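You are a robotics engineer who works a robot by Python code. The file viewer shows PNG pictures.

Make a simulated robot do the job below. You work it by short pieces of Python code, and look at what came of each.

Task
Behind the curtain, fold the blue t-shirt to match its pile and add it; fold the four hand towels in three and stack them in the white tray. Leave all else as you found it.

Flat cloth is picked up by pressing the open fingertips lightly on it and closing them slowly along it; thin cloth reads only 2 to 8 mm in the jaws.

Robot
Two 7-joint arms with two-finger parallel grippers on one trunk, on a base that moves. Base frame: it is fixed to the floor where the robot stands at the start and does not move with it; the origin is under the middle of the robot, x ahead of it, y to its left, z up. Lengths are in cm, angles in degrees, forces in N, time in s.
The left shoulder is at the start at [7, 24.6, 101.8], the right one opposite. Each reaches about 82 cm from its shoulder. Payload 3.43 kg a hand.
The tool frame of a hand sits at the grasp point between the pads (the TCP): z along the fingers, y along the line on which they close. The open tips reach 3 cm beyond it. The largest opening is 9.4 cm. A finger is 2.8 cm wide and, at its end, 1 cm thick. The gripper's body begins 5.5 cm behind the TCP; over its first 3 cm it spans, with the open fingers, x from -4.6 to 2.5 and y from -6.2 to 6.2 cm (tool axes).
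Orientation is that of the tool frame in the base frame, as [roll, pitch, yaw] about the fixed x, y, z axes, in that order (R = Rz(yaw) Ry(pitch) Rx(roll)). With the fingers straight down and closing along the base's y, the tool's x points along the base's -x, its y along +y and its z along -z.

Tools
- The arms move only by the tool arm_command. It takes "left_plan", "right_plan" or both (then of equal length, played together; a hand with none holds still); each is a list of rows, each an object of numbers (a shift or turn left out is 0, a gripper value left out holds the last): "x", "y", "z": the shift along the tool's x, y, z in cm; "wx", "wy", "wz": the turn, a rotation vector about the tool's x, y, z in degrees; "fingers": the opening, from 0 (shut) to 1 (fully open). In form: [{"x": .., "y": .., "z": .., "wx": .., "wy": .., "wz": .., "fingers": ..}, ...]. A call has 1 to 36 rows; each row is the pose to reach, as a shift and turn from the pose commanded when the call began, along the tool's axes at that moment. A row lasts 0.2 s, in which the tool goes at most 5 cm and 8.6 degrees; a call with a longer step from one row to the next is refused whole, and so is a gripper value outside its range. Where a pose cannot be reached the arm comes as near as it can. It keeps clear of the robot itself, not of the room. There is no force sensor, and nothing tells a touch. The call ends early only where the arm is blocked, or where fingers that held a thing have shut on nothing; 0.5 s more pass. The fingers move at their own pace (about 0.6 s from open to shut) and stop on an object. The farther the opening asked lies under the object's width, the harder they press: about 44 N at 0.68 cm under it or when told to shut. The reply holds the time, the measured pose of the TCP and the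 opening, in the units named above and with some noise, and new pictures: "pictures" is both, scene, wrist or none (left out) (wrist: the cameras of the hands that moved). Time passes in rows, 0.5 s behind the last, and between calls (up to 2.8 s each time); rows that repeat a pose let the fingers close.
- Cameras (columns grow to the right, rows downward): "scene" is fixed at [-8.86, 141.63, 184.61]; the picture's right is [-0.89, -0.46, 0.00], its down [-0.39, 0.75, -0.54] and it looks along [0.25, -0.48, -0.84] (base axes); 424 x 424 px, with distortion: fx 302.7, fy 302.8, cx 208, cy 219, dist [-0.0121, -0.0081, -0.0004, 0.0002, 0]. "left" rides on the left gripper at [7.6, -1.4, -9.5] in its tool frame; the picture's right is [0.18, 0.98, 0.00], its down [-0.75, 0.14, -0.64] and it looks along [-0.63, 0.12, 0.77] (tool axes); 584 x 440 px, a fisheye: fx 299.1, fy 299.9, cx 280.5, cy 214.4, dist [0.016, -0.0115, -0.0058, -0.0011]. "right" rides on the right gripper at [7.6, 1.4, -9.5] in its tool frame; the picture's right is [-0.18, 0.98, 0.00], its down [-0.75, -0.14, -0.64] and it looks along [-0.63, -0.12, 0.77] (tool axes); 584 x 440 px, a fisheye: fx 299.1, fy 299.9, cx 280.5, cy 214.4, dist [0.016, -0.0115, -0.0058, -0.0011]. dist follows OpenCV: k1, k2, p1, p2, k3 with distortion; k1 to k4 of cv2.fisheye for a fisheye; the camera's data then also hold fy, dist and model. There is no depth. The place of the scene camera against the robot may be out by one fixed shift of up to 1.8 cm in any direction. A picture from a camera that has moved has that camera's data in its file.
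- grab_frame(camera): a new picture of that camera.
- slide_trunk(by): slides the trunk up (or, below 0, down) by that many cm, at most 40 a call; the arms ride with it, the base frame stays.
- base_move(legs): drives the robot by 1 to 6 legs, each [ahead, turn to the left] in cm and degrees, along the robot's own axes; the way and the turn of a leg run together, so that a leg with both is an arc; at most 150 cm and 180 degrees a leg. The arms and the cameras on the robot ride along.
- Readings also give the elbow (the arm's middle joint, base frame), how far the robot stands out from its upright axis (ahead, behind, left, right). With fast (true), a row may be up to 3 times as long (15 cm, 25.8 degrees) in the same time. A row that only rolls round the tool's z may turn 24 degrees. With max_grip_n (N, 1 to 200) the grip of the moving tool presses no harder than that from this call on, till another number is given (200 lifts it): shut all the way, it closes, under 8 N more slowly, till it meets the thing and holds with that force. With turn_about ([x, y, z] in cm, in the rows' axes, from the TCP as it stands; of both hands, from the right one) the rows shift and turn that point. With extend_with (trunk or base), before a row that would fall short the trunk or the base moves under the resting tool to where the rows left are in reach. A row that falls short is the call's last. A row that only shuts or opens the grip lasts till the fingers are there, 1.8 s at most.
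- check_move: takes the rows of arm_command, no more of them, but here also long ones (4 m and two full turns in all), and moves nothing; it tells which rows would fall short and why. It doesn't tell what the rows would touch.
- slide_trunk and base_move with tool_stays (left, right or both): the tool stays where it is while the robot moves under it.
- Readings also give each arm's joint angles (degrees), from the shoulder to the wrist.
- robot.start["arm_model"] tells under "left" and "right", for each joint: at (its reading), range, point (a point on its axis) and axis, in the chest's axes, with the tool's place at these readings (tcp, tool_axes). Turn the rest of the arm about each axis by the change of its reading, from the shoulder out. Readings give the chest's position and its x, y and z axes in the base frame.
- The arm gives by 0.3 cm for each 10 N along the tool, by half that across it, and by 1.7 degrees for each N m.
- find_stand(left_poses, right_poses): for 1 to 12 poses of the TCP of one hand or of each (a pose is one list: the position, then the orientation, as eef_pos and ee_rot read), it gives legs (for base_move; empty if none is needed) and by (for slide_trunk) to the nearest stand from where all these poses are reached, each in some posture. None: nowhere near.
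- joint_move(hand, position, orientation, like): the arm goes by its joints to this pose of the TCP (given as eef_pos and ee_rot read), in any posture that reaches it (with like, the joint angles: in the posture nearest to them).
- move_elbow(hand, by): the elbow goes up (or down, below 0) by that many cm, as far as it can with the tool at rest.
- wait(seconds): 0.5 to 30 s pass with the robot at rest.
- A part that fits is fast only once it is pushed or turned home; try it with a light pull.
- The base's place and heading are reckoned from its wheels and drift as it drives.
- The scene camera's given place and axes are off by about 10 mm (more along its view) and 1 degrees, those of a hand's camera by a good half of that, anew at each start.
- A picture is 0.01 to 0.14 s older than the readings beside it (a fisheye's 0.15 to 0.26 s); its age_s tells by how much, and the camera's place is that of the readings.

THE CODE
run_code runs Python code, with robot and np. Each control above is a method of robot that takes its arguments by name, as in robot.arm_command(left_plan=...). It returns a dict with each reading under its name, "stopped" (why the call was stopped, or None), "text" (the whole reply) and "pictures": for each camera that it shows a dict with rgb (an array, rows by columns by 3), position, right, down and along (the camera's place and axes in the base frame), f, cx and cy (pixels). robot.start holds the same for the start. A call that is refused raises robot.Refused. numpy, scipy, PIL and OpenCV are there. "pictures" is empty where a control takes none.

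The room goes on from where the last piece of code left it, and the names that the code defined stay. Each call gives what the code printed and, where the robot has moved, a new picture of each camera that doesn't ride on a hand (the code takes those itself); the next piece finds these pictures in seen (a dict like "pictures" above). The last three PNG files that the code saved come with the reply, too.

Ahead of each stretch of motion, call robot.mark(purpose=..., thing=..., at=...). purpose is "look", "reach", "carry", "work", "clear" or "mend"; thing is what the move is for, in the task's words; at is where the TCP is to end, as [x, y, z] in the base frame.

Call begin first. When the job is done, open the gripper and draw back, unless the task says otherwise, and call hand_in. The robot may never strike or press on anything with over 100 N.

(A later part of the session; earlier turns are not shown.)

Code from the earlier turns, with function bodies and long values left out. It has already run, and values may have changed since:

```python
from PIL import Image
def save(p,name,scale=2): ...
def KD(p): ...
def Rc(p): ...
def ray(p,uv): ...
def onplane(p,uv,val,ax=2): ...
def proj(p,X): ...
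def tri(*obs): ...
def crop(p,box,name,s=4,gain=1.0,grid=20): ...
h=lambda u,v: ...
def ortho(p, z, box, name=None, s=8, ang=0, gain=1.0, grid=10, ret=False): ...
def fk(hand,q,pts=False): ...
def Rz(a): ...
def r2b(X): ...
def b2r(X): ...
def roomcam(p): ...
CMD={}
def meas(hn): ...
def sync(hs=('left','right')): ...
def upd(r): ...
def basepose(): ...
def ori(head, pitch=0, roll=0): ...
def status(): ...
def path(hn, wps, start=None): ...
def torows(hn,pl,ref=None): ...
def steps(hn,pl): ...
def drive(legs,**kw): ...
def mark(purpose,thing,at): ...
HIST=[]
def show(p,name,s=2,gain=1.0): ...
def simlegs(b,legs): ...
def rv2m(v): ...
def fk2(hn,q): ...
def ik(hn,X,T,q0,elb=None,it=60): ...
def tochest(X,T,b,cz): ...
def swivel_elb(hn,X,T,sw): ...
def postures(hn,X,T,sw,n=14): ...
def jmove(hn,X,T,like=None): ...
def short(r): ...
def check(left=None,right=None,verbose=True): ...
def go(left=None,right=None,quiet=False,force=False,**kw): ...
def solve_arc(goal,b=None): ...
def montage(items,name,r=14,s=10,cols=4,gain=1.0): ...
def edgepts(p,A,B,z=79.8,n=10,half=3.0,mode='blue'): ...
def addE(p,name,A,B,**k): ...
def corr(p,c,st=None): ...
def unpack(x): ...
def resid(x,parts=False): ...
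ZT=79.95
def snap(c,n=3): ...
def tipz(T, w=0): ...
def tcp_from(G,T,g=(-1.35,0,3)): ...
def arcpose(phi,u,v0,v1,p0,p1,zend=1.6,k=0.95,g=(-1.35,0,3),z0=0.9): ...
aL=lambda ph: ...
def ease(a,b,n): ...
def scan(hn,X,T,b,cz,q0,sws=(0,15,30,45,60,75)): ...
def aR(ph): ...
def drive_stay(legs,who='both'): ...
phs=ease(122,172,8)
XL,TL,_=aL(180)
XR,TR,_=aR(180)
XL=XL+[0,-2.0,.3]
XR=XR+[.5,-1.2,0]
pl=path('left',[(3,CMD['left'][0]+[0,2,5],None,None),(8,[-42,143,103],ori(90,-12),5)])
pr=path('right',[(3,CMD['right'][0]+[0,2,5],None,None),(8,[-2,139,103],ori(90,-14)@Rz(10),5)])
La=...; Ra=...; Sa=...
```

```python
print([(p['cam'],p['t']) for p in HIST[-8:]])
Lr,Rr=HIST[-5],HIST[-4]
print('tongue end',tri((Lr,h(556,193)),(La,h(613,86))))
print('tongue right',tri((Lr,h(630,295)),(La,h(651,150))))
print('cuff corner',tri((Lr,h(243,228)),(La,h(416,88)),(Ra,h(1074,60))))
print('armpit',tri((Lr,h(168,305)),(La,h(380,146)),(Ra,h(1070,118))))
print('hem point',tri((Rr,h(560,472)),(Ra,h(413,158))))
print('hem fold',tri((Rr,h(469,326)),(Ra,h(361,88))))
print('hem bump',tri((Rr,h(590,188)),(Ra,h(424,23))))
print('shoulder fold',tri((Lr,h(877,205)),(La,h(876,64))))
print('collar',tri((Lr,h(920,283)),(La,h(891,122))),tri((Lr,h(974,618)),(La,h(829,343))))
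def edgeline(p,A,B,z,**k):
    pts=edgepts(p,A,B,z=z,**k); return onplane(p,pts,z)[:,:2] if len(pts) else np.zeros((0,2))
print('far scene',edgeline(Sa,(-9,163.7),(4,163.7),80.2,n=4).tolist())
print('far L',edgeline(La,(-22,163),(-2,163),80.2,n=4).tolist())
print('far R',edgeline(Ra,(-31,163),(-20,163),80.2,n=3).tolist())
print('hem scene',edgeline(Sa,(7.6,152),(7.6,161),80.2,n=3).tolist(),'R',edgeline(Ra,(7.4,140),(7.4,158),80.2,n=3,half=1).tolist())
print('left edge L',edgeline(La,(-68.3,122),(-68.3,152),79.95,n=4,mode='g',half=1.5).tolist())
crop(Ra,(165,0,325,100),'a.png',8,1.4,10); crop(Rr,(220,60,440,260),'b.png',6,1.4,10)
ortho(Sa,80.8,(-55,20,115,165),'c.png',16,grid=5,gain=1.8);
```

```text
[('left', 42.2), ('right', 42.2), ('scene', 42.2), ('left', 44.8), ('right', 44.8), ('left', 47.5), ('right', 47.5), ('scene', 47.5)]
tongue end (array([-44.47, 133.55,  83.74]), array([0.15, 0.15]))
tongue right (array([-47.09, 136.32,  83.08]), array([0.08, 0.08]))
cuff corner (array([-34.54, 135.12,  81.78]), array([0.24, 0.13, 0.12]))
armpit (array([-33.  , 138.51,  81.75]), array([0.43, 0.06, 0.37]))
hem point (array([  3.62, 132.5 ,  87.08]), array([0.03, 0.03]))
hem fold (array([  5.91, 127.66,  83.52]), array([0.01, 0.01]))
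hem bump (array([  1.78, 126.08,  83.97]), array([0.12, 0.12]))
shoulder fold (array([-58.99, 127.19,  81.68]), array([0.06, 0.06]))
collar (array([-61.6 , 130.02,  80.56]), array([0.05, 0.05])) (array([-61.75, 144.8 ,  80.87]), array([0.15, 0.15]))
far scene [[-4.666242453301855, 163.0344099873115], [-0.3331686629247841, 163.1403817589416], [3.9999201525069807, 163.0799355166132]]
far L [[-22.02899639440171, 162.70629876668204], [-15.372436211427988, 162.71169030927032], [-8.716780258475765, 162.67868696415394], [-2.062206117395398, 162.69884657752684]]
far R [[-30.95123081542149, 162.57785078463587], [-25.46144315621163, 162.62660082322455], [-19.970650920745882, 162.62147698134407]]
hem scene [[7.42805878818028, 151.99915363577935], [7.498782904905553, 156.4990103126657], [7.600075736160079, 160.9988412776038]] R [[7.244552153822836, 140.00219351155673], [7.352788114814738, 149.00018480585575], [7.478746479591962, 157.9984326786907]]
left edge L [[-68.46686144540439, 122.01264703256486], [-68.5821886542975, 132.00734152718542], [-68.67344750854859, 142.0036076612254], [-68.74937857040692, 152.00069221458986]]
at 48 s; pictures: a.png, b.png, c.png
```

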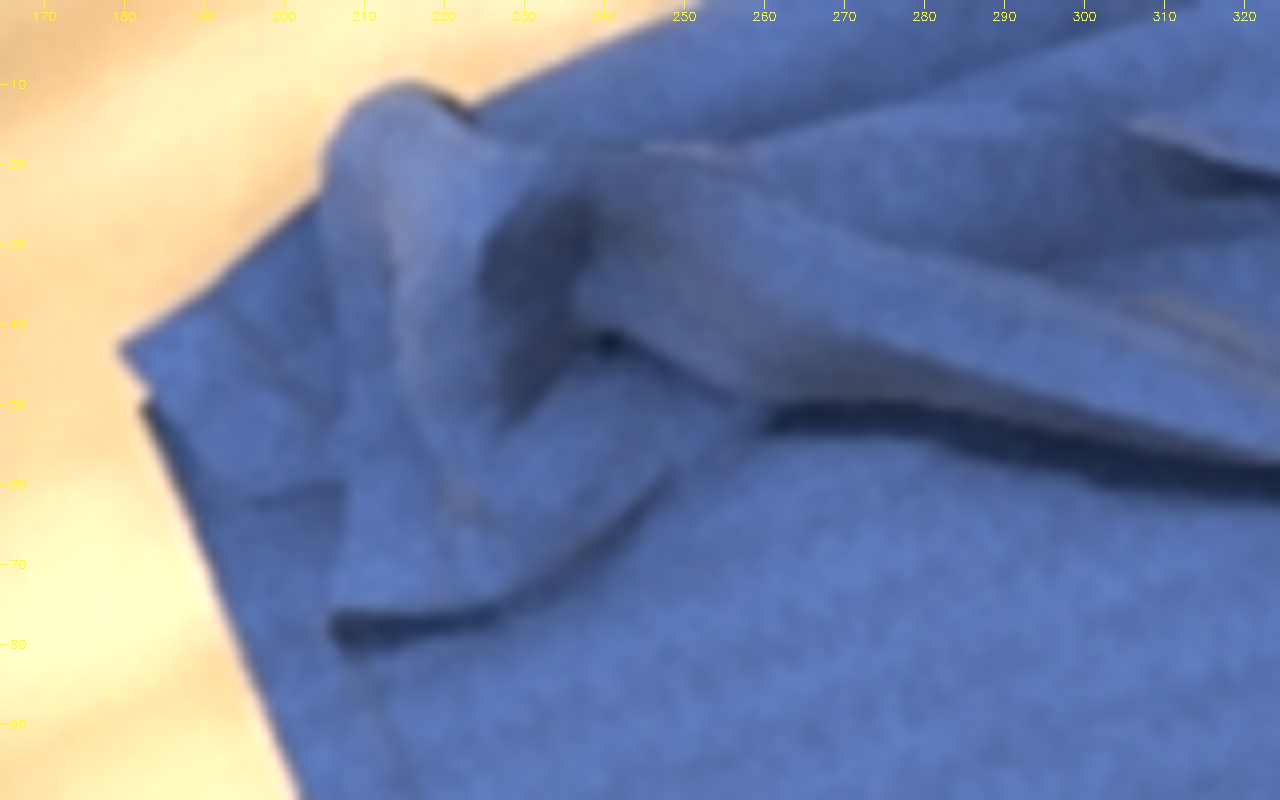

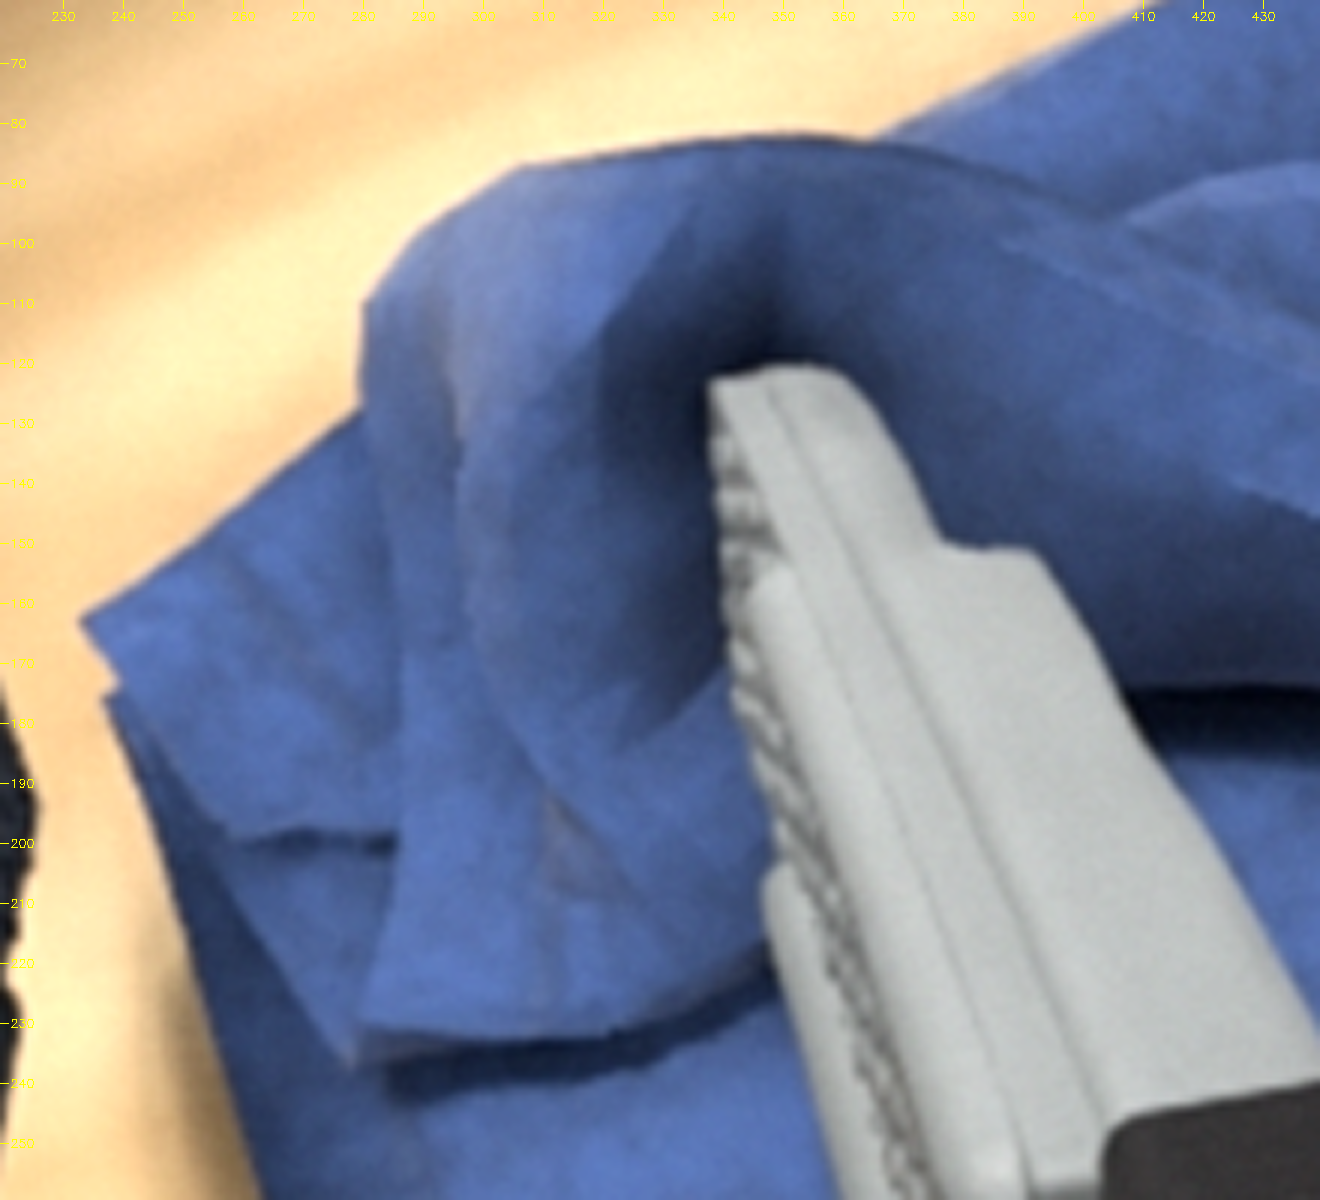

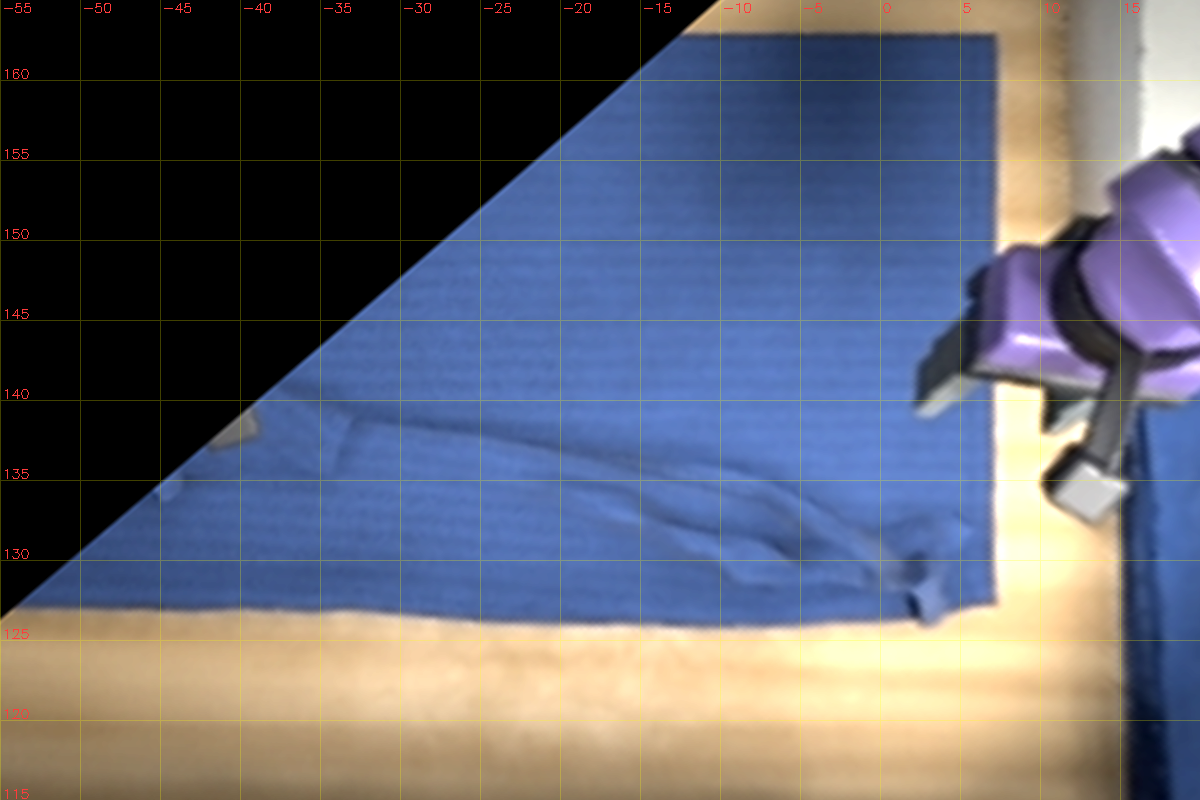

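```python
mark('mend','blue t-shirt',[-45.3,134.3,85])
drive([[-7,0]])
T0=ori(0)
pl=path('left',[(12,[-45.3,134.3,90],T0,4.6)])
pr=path('right',[(12,[2.3,126.4,90],T0,4.6)])
if check(pl,pr):
    go(pl,pr)
    Lb,Rb=snap('left',6),snap('right',6); show(Lb,'a.png',2,1.3);show(Rb,'b.png',2,1.3)
```

```text
t 49.2 stopped None base [-18.5   94.77  90.1 ] chest z 115.83 out [52.0, 27.0, 49.0, 52.0]
  left [-41.97 136.27 102.92] err [0. 0. 0.] rot err 0.0 w 5.15 elbow [-59.4  115.23 135.9 ] q [153.  37.  25. 115. -18. -84.  61.]
  right [ -2.   132.25 102.95] err [0. 0. 0.] rot err 0.0 w 5.18 elbow [ 25.52 118.96 129.  ] q [ 132.   47.   55.  121.   95.   98. -140.]
left 12 rows, max step 1.1 cm 7.6 deg
right 12 rows, max step 1.2 cm 6.8 deg
every row is in reach
t 52.2 stopped None base [-18.5   94.77  90.1 ] chest z 115.81 out [45.0, 27.0, 57.0, 57.0]
  left [-45.27 134.2   90.04] err [ 0.03 -0.1   0.04] rot err 0.2 w 4.55 elbow [-67.87 114.56 124.1 ] q [133.  62.  31. 127. -66. -74. -15.]
  right [  2.26 126.25  90.03] err [-0.04 -0.15  0.03] rot err 0.2 w 4.59 elbow [ 31.12 115.25 122.4 ] q [125.  63.  40. 143.  62.  79. -38.]
at 52 s; pictures: scene, a.png, b.png
```

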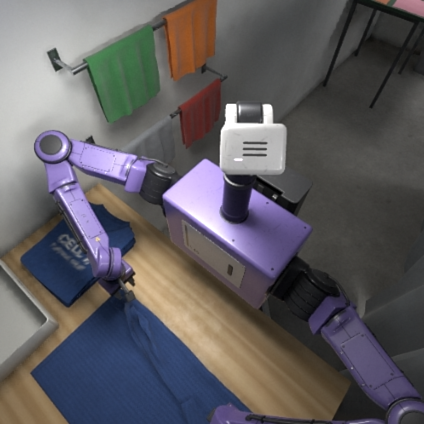

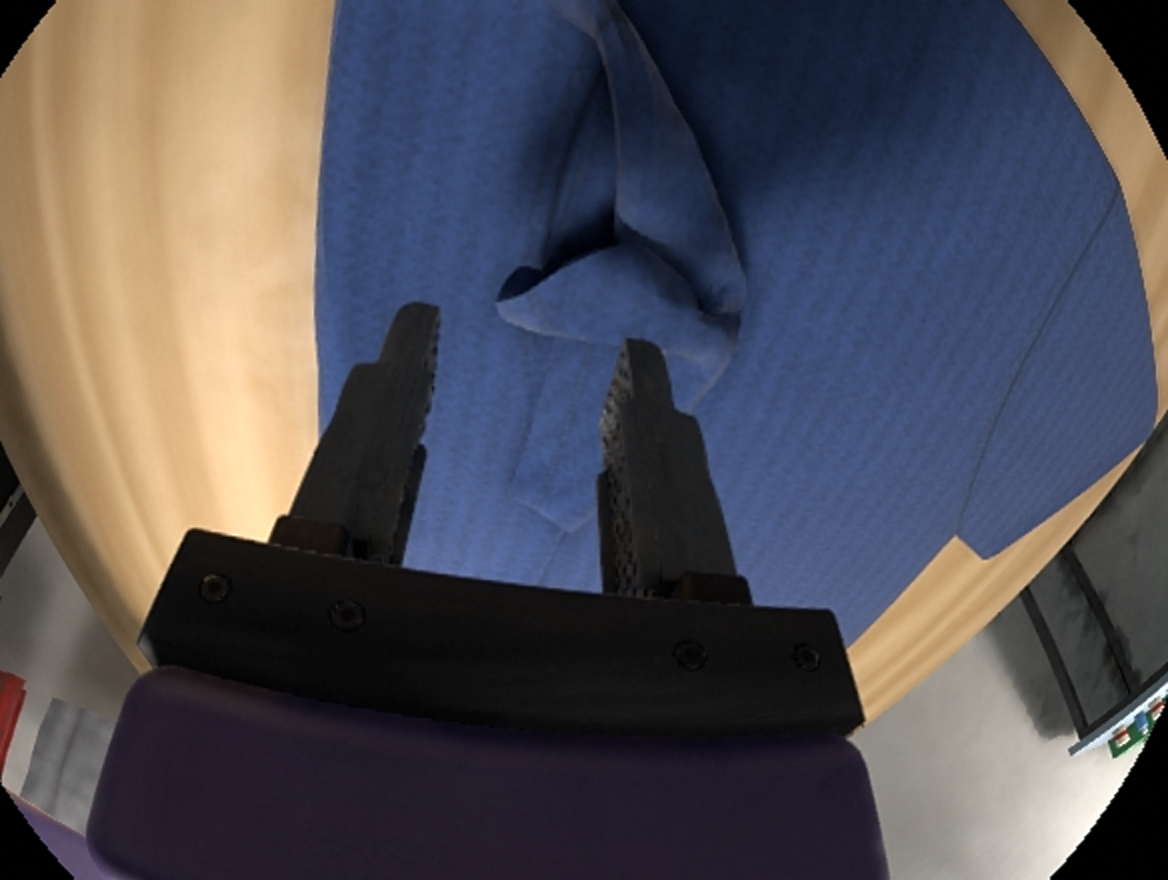

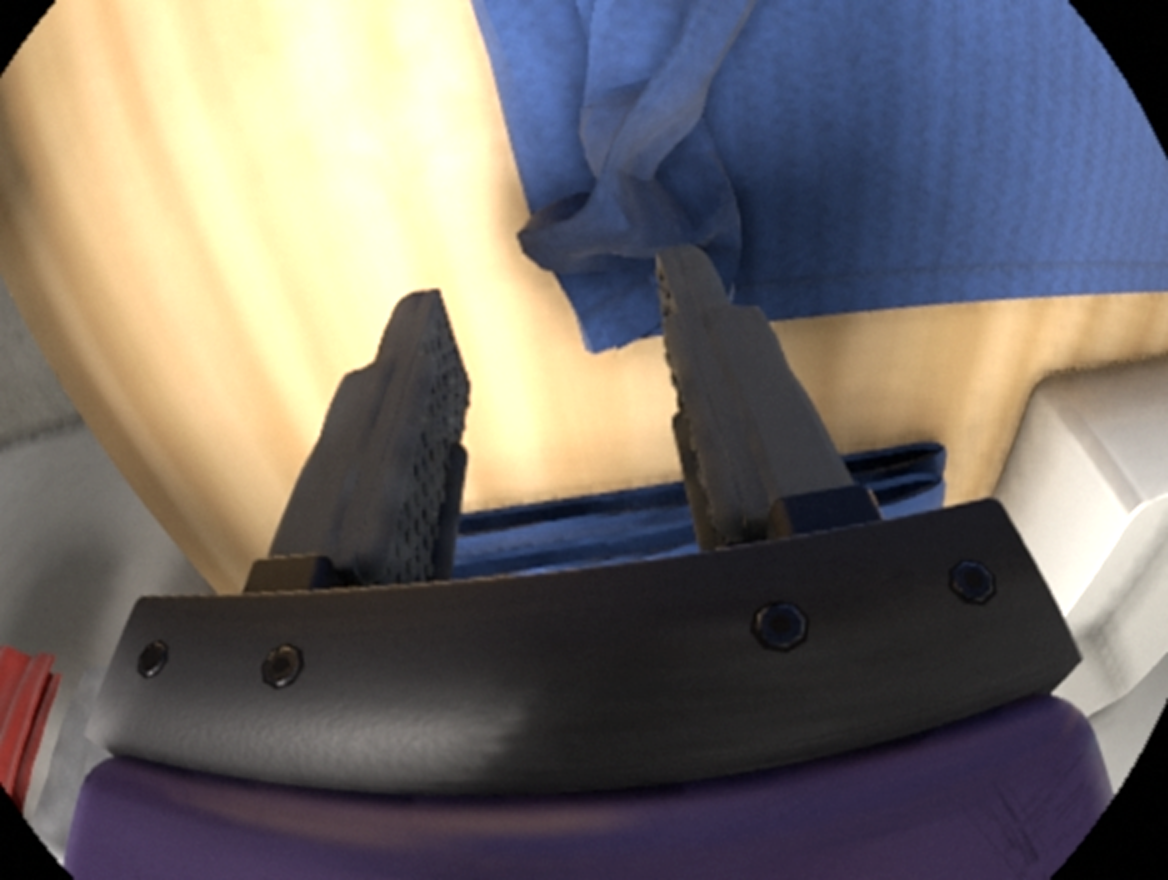

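```python
print('tongue end',tri((Lr,h(556,193)),(La,h(613,86)),(Lb,h(497,305))))
print('tongue side',tri((La,h(651,150)),(Lb,h(612,246))))
print('hem bump',tri((Ra,h(424,23)),(Rb,h(518,238))))
print('hem fold',tri((Ra,h(361,88)),(Rb,h(592,352))))
def elbow(hn,by):
    r=robot.move_elbow(hand=hn,by=by); upd(r); status()
elbow('left',10)
```

```text
tongue end (array([-44.59, 133.27,  83.22]), array([0.19, 0.32, 0.2 ]))
tongue side (array([-47.14, 136.34,  82.41]), array([0.03, 0.03]))
hem bump (array([  2.31, 125.18,  81.08]), array([0.06, 0.06]))
hem fold (array([  6.91, 126.87,  80.97]), array([0.17, 0.17]))
t 53.5 stopped None base [-18.5   94.77  90.1 ] chest z 115.74 out [45.0, 27.0, 49.0, 57.0]
  left [-45.24 134.17  90.08] err [ 0.06 -0.13  0.08] rot err 0.2 w 4.55 elbow [-60.13 117.01 133.8 ] q [147.  37.  10. 128. -54. -47. -30.]
  right [  2.32 126.26  90.01] err [ 0.02 -0.14  0.01] rot err 0.3 w 4.59 elbow [ 31.02 115.23 122.4 ] q [125.  63.  40. 143.  62.  79. -38.]
at 53 s; pictures: scene
```

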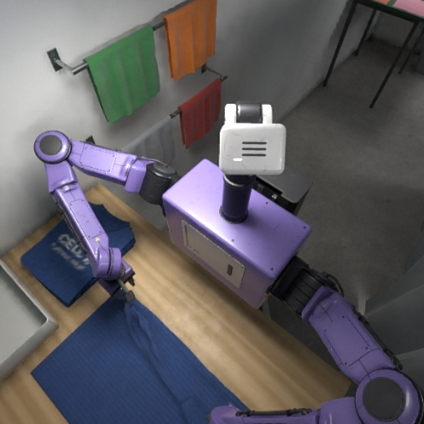

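```python
pl=path('left',[(5,[-44.9,134.2,85.0],None,4.2)])
pr=path('right',[(5,[2.4,126.2,85.6],None,4.0)])
go(pl,pr)
Lc,Rc_=snap('left',6),snap('right',6); crop(Lc,(150,40,430,300),'a.png',4,1.6);crop(Rc_,(150,40,430,300),'b.png',4,1.6); crop(Rb,(220,40,400,200),'c.png',6,1.6)
```

```text
t 55.2 stopped None base [-18.5   94.77  90.1 ] chest z 115.74 out [45.0, 27.0, 47.0, 56.0]
  left [-44.85 134.05  85.06] err [ 0.05 -0.15  0.06] rot err 0.2 w 4.26 elbow [-58.34 120.72 131.8 ] q [137.  33.  10. 125. -62. -38. -26.]
  right [  2.34 126.04  85.66] err [-0.06 -0.16  0.06] rot err 0.2 w 3.99 elbow [ 30.25 117.2  121.1 ] q [117.  60.  38. 141.  56.  73. -32.]
at 55 s; pictures: scene, a.png, b.png, c.png
```

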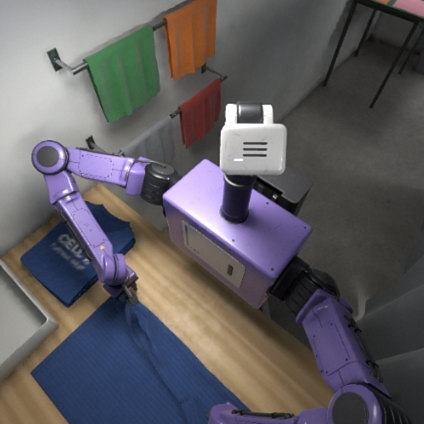

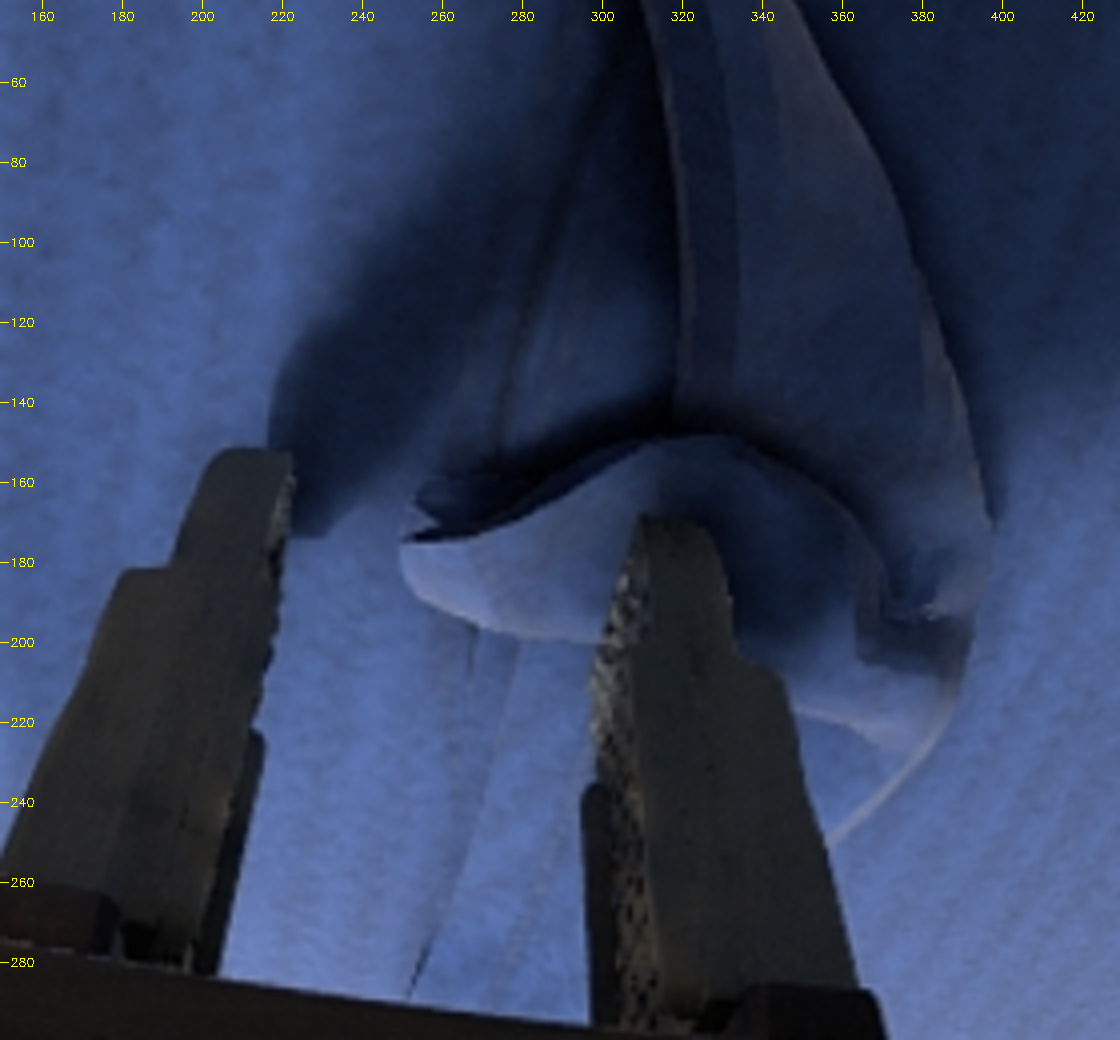

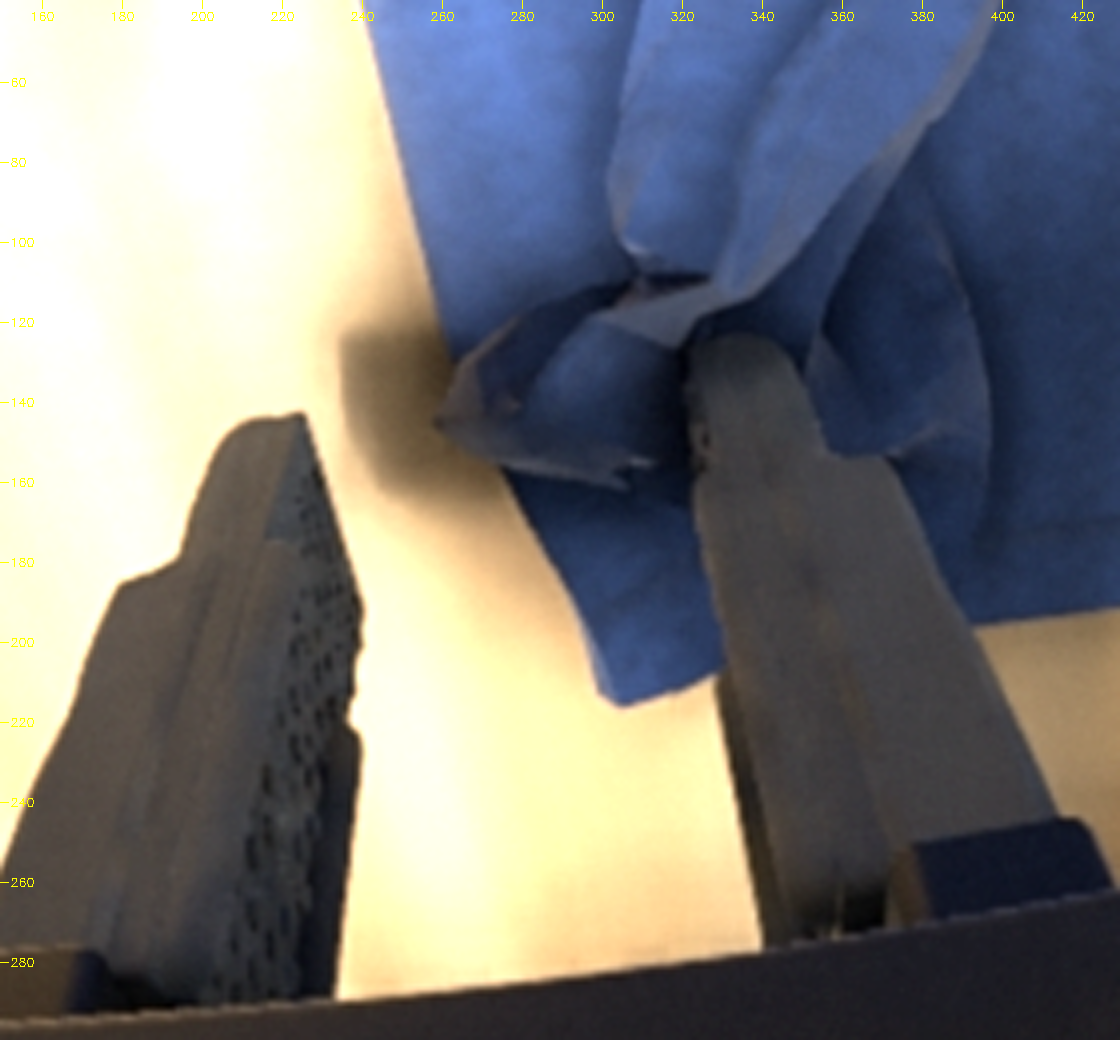

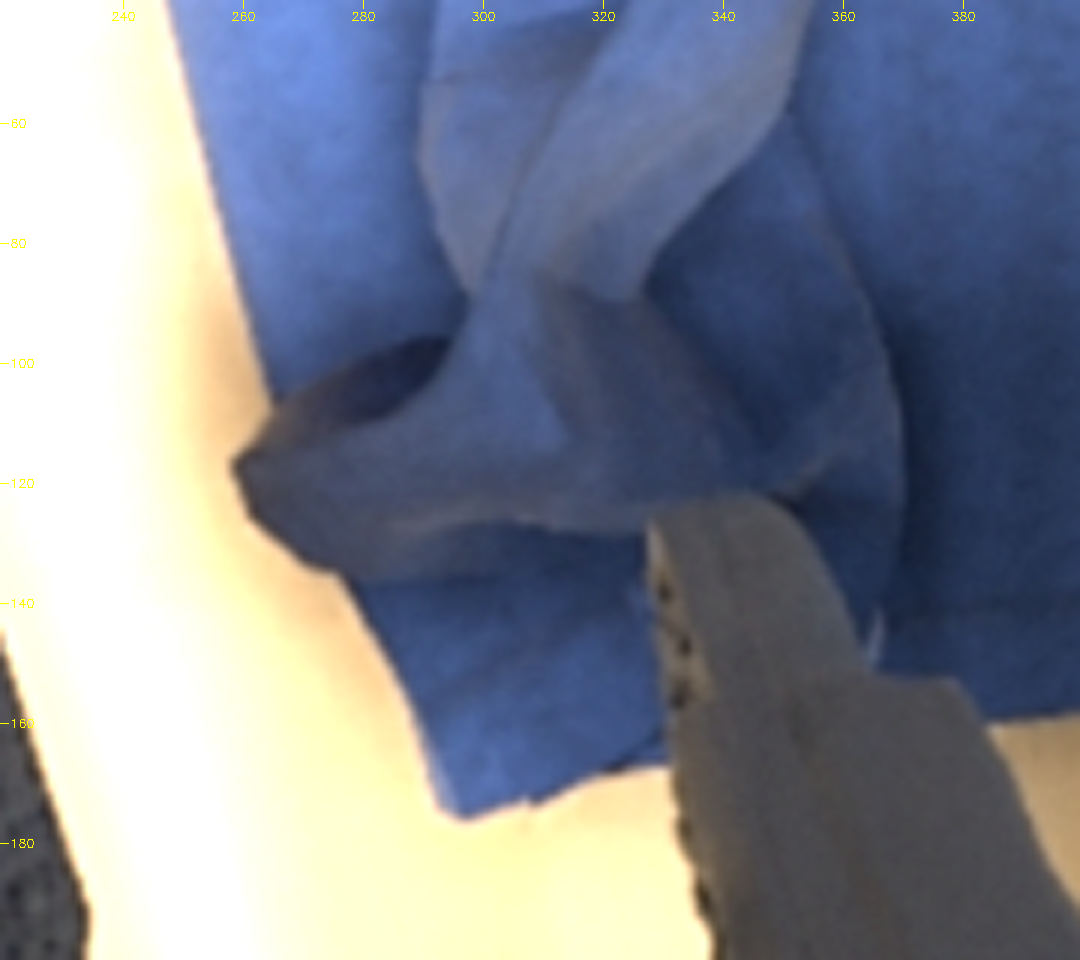

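```python
pl=path('left',[(2,[-44.9,134.2,84.4],None,4.2),(7,[-44.9,135.8,84.4],None,0),(2,None,None,0)])
pr=path('right',[(2,[2.4,126.0,84.5],None,4.0),(7,[2.4,127.3,84.5],None,0),(2,None,None,0)])
go(pl,pr)
Lc,Rc_=snap('left',4),snap('right',4); crop(Lc,(150,40,430,300),'a.png',4,1.6);crop(Rc_,(150,40,430,300),'b.png',4,1.6)
```

```text
t 58.9 stopped None base [-18.5   94.77  90.1 ] chest z 115.74 out [47.0, 27.0, 47.0, 56.0]
  left [-44.91 135.65  84.48] err [-0.01 -0.15  0.08] rot err 0.2 w 0.26 elbow [-58.2  121.47 130.9 ] q [134.  33.  12. 121. -60. -39. -29.]
  right [  2.38 127.14  84.58] err [-0.02 -0.16  0.08] rot err 0.2 w 0.23 elbow [ 29.73 118.11 120.9 ] q [115.  58.  38. 138.  56.  71. -32.]
at 59 s; pictures: scene, a.png, b.png
```

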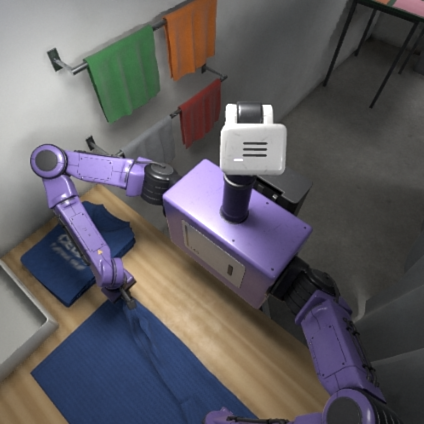

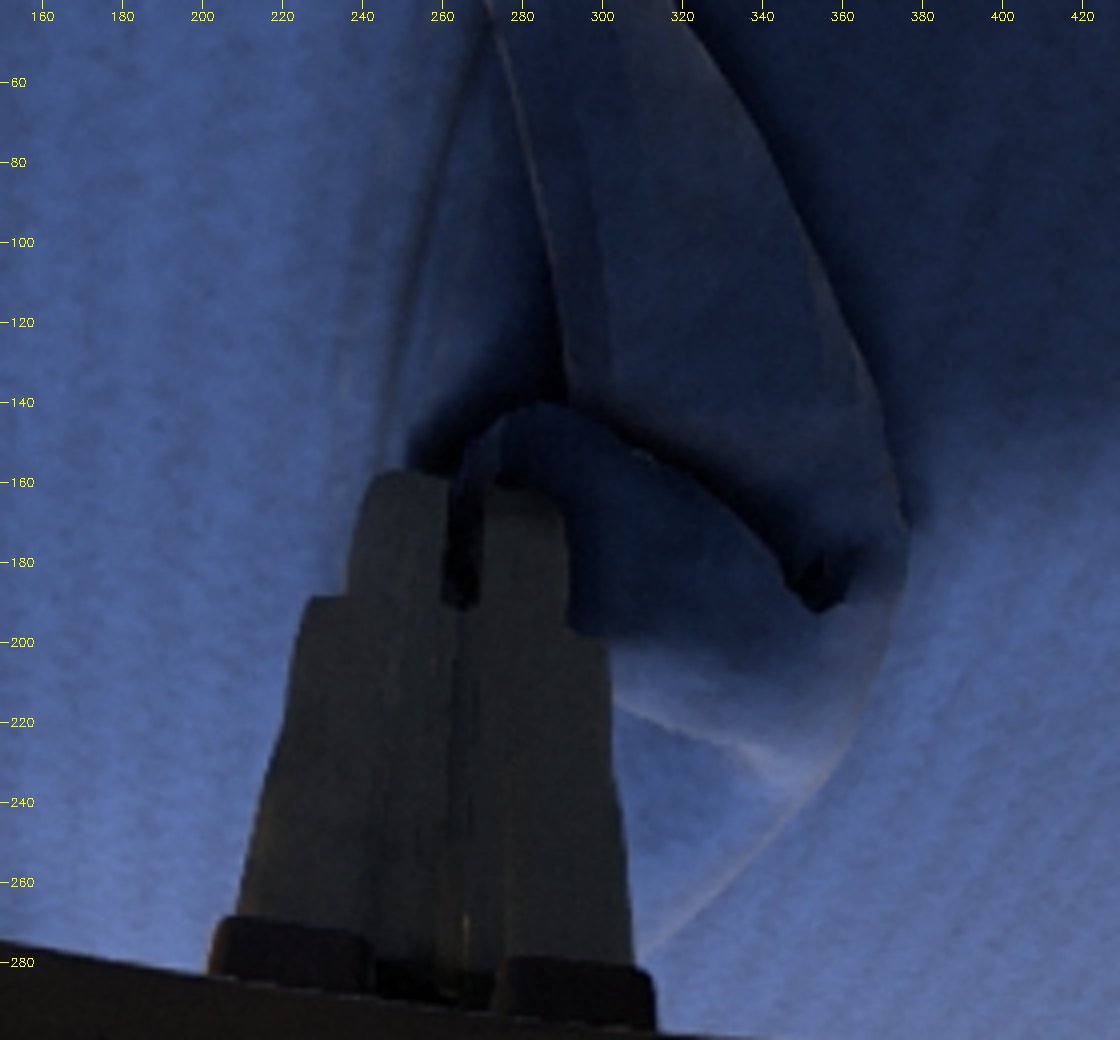

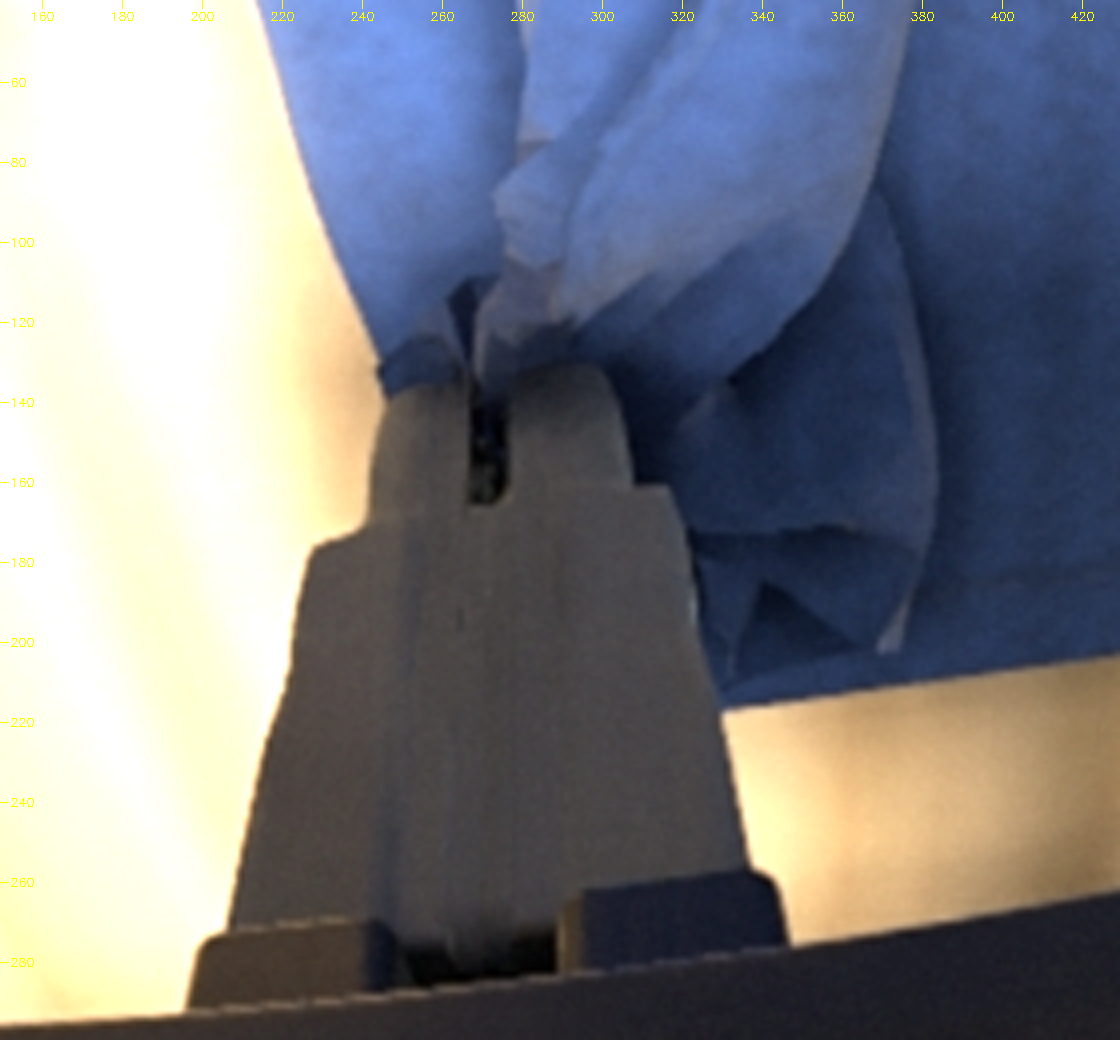

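```python
def tp(tip,T): return np.array(tip,float)-3*T[:,2]
Ta=ori(0,0,-10);Tb=ori(0,0,-20)
pl=path('left',[(5,tp([-45,133,90.5],Ta),Ta,0),(6,tp([-45,124.5,99],Tb),Tb,0)])
pr=path('right',[(5,tp([3.5,126.5,85.5],Ta),Ta,0),(6,tp([5,124.3,87.8],Tb),Tb,0)])
if check(pl,pr):
    go(pl,pr)
    Lc,Rc_,Sc=snap('left',4),snap('right',4),snap('scene',4); show(Lc,'a.png',2,1.3);show(Rc_,'b.png',2,1.3)
    ortho(Sc,80.8,(-55,20,115,165),'c.png',14,grid=5,gain=1.8);
```

```text
left 11 rows, max step 2.1 cm 2.0 deg
right 11 rows, max step 1.0 cm 2.0 deg
every row is in reach
t 61.9 stopped None base [-18.5   94.77  90.1 ] chest z 115.88 out [43.0, 27.0, 52.0, 57.0]
  left [-44.97 125.41 101.91] err [ 0.03 -0.12  0.09] rot err 0.3 w 0.26 elbow [-62.42 108.45 136.6 ] q [170.  43.  10. 134. -17. -86. -29.]
  right [  4.98 125.19  90.63] err [-0.02 -0.13  0.01] rot err 0.1 w 0.23 elbow [ 30.83 115.59 122.8 ] q [125.  62.  38. 133.  81.  89. -59.]
at 62 s; pictures: scene, a.png, b.png, c.png
```

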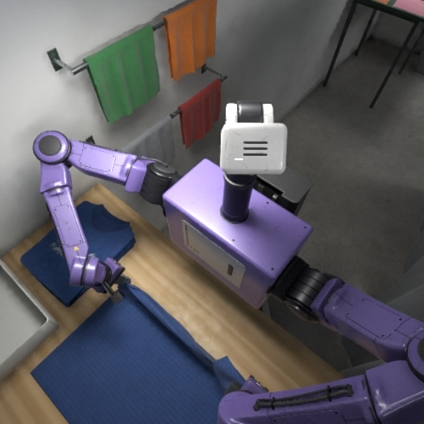

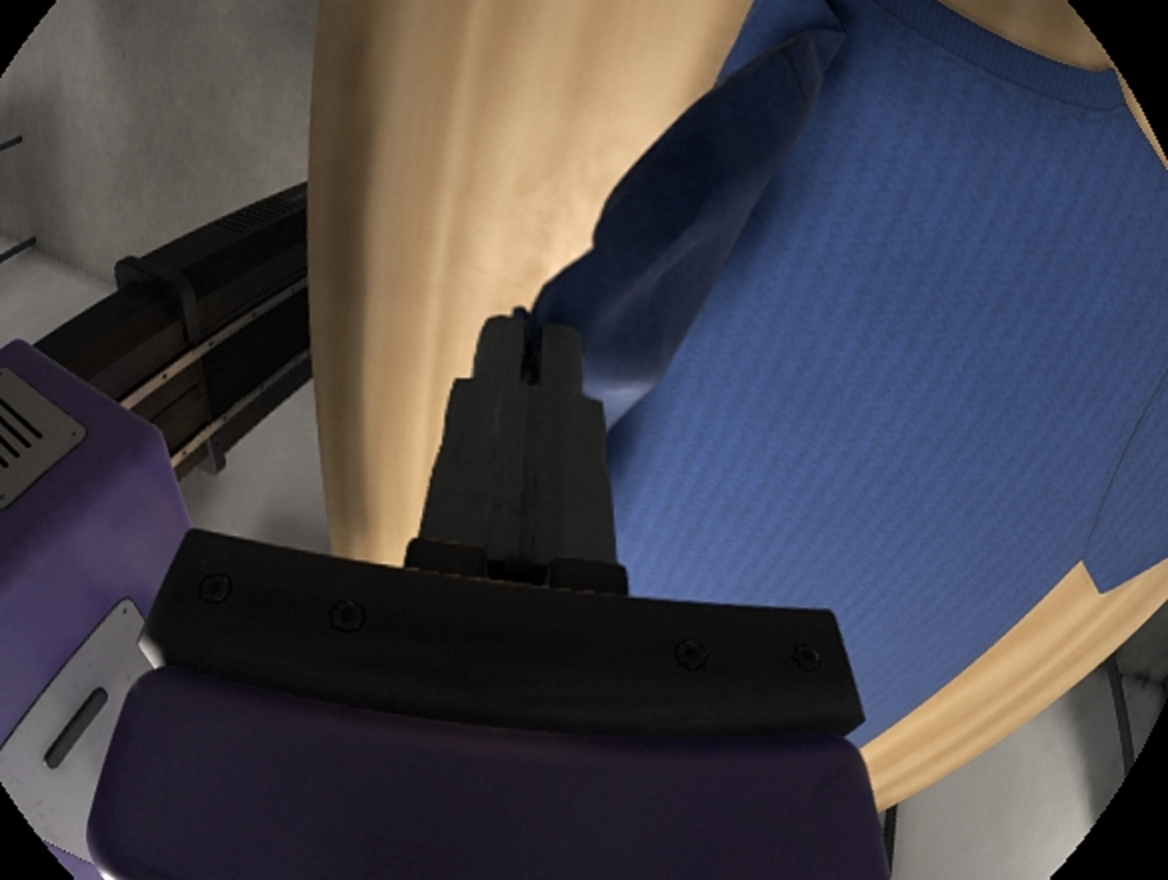

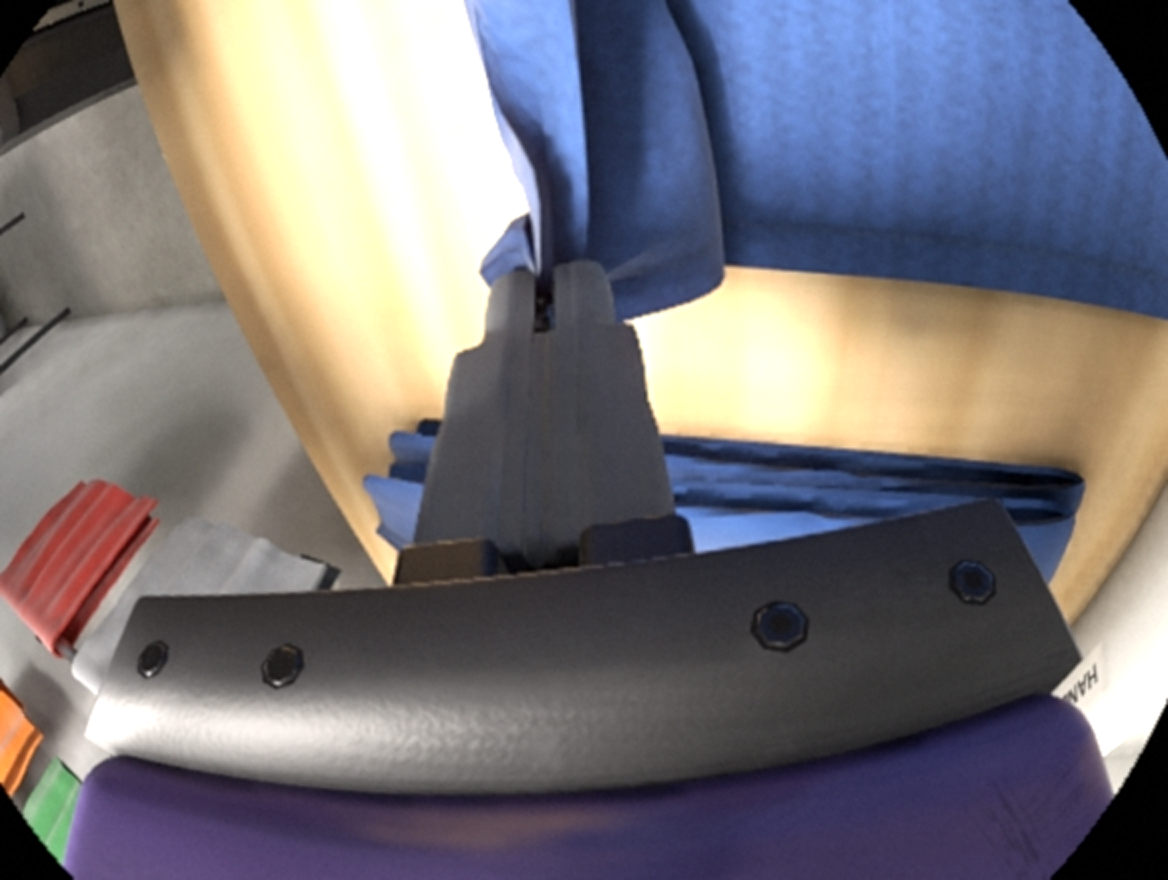

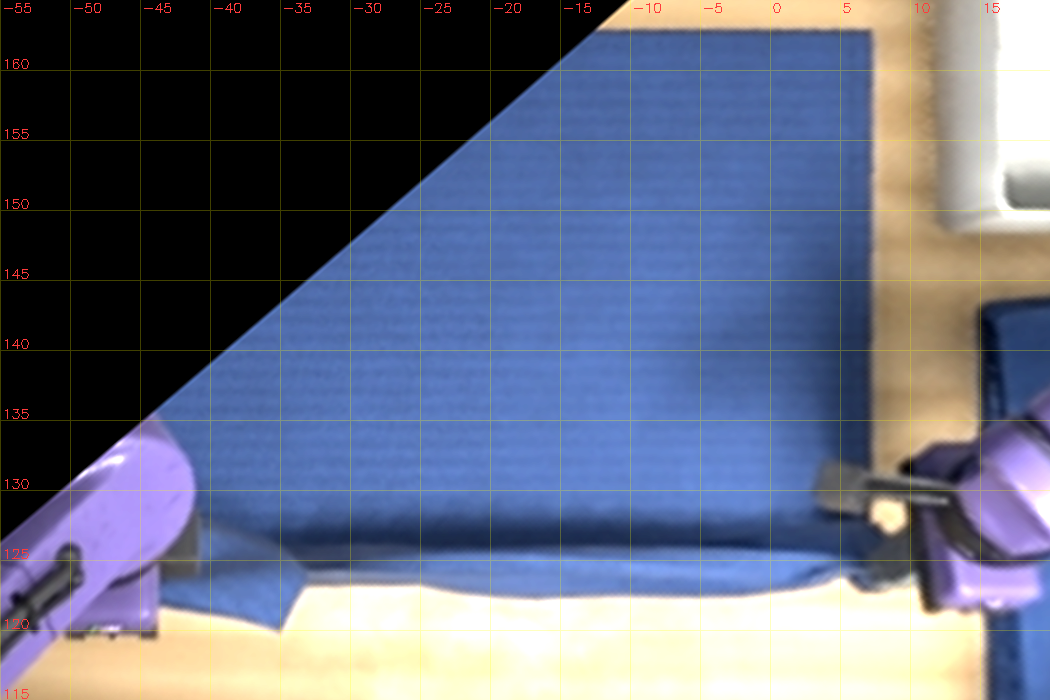

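```python
def arc2(phi,u,vf,r,hgt,roll0,roll1,head=0,sgn=1,zend=2.0):
    f=(phi-90)/90; T=ori(head,0,roll0+(roll1-roll0)*f)
    tip=[u,vf-sgn*r*np.cos(np.radians(phi)),ZT+zend*f+(hgt)*np.sin(np.radians(phi))]
    return [tp(tip,T),T,0]
phs=ease(90,172,12)
pl=[arc2(p,-45,124.5,19.5,19.0,-20,-35) for p in phs]; pr=[arc2(p,5,124.3,8.6,8.0,-20,-42) for p in phs]
if check(pl,pr):
    go(pl,pr)
    Lc,Rc_,Sc=snap('left',4),snap('right',4),snap('scene',4); show(Lc,'a.png',2,1.3);show(Rc_,'b.png',2,1.3)
    ortho(Sc,80.8,(-55,20,115,165),'c.png',14,grid=5,gain=1.8);
```

```text
left 12 rows, max step 2.8 cm 1.4 deg
right 12 rows, max step 1.3 cm 2.1 deg
every row is in reach
t 65.5 stopped None base [-18.5   94.77  90.1 ] chest z 115.79 out [67.0, 27.0, 40.0, 49.0]
  left [-45.   145.3   86.99] err [-0.   -0.17  0.08] rot err 0.3 w 0.26 elbow [-51.63 128.88 121.9 ] q [ 108.   20.   26.   66.    0. -101.  -45.]
  right [  5.   134.62  85.24] err [ 0.   -0.12  0.06] rot err 0.4 w 0.23 elbow [ 22.06 125.75 119.7 ] q [104.  37.  43.  92.  99. 101. -86.]
at 66 s; pictures: scene, a.png, b.png, c.png
```

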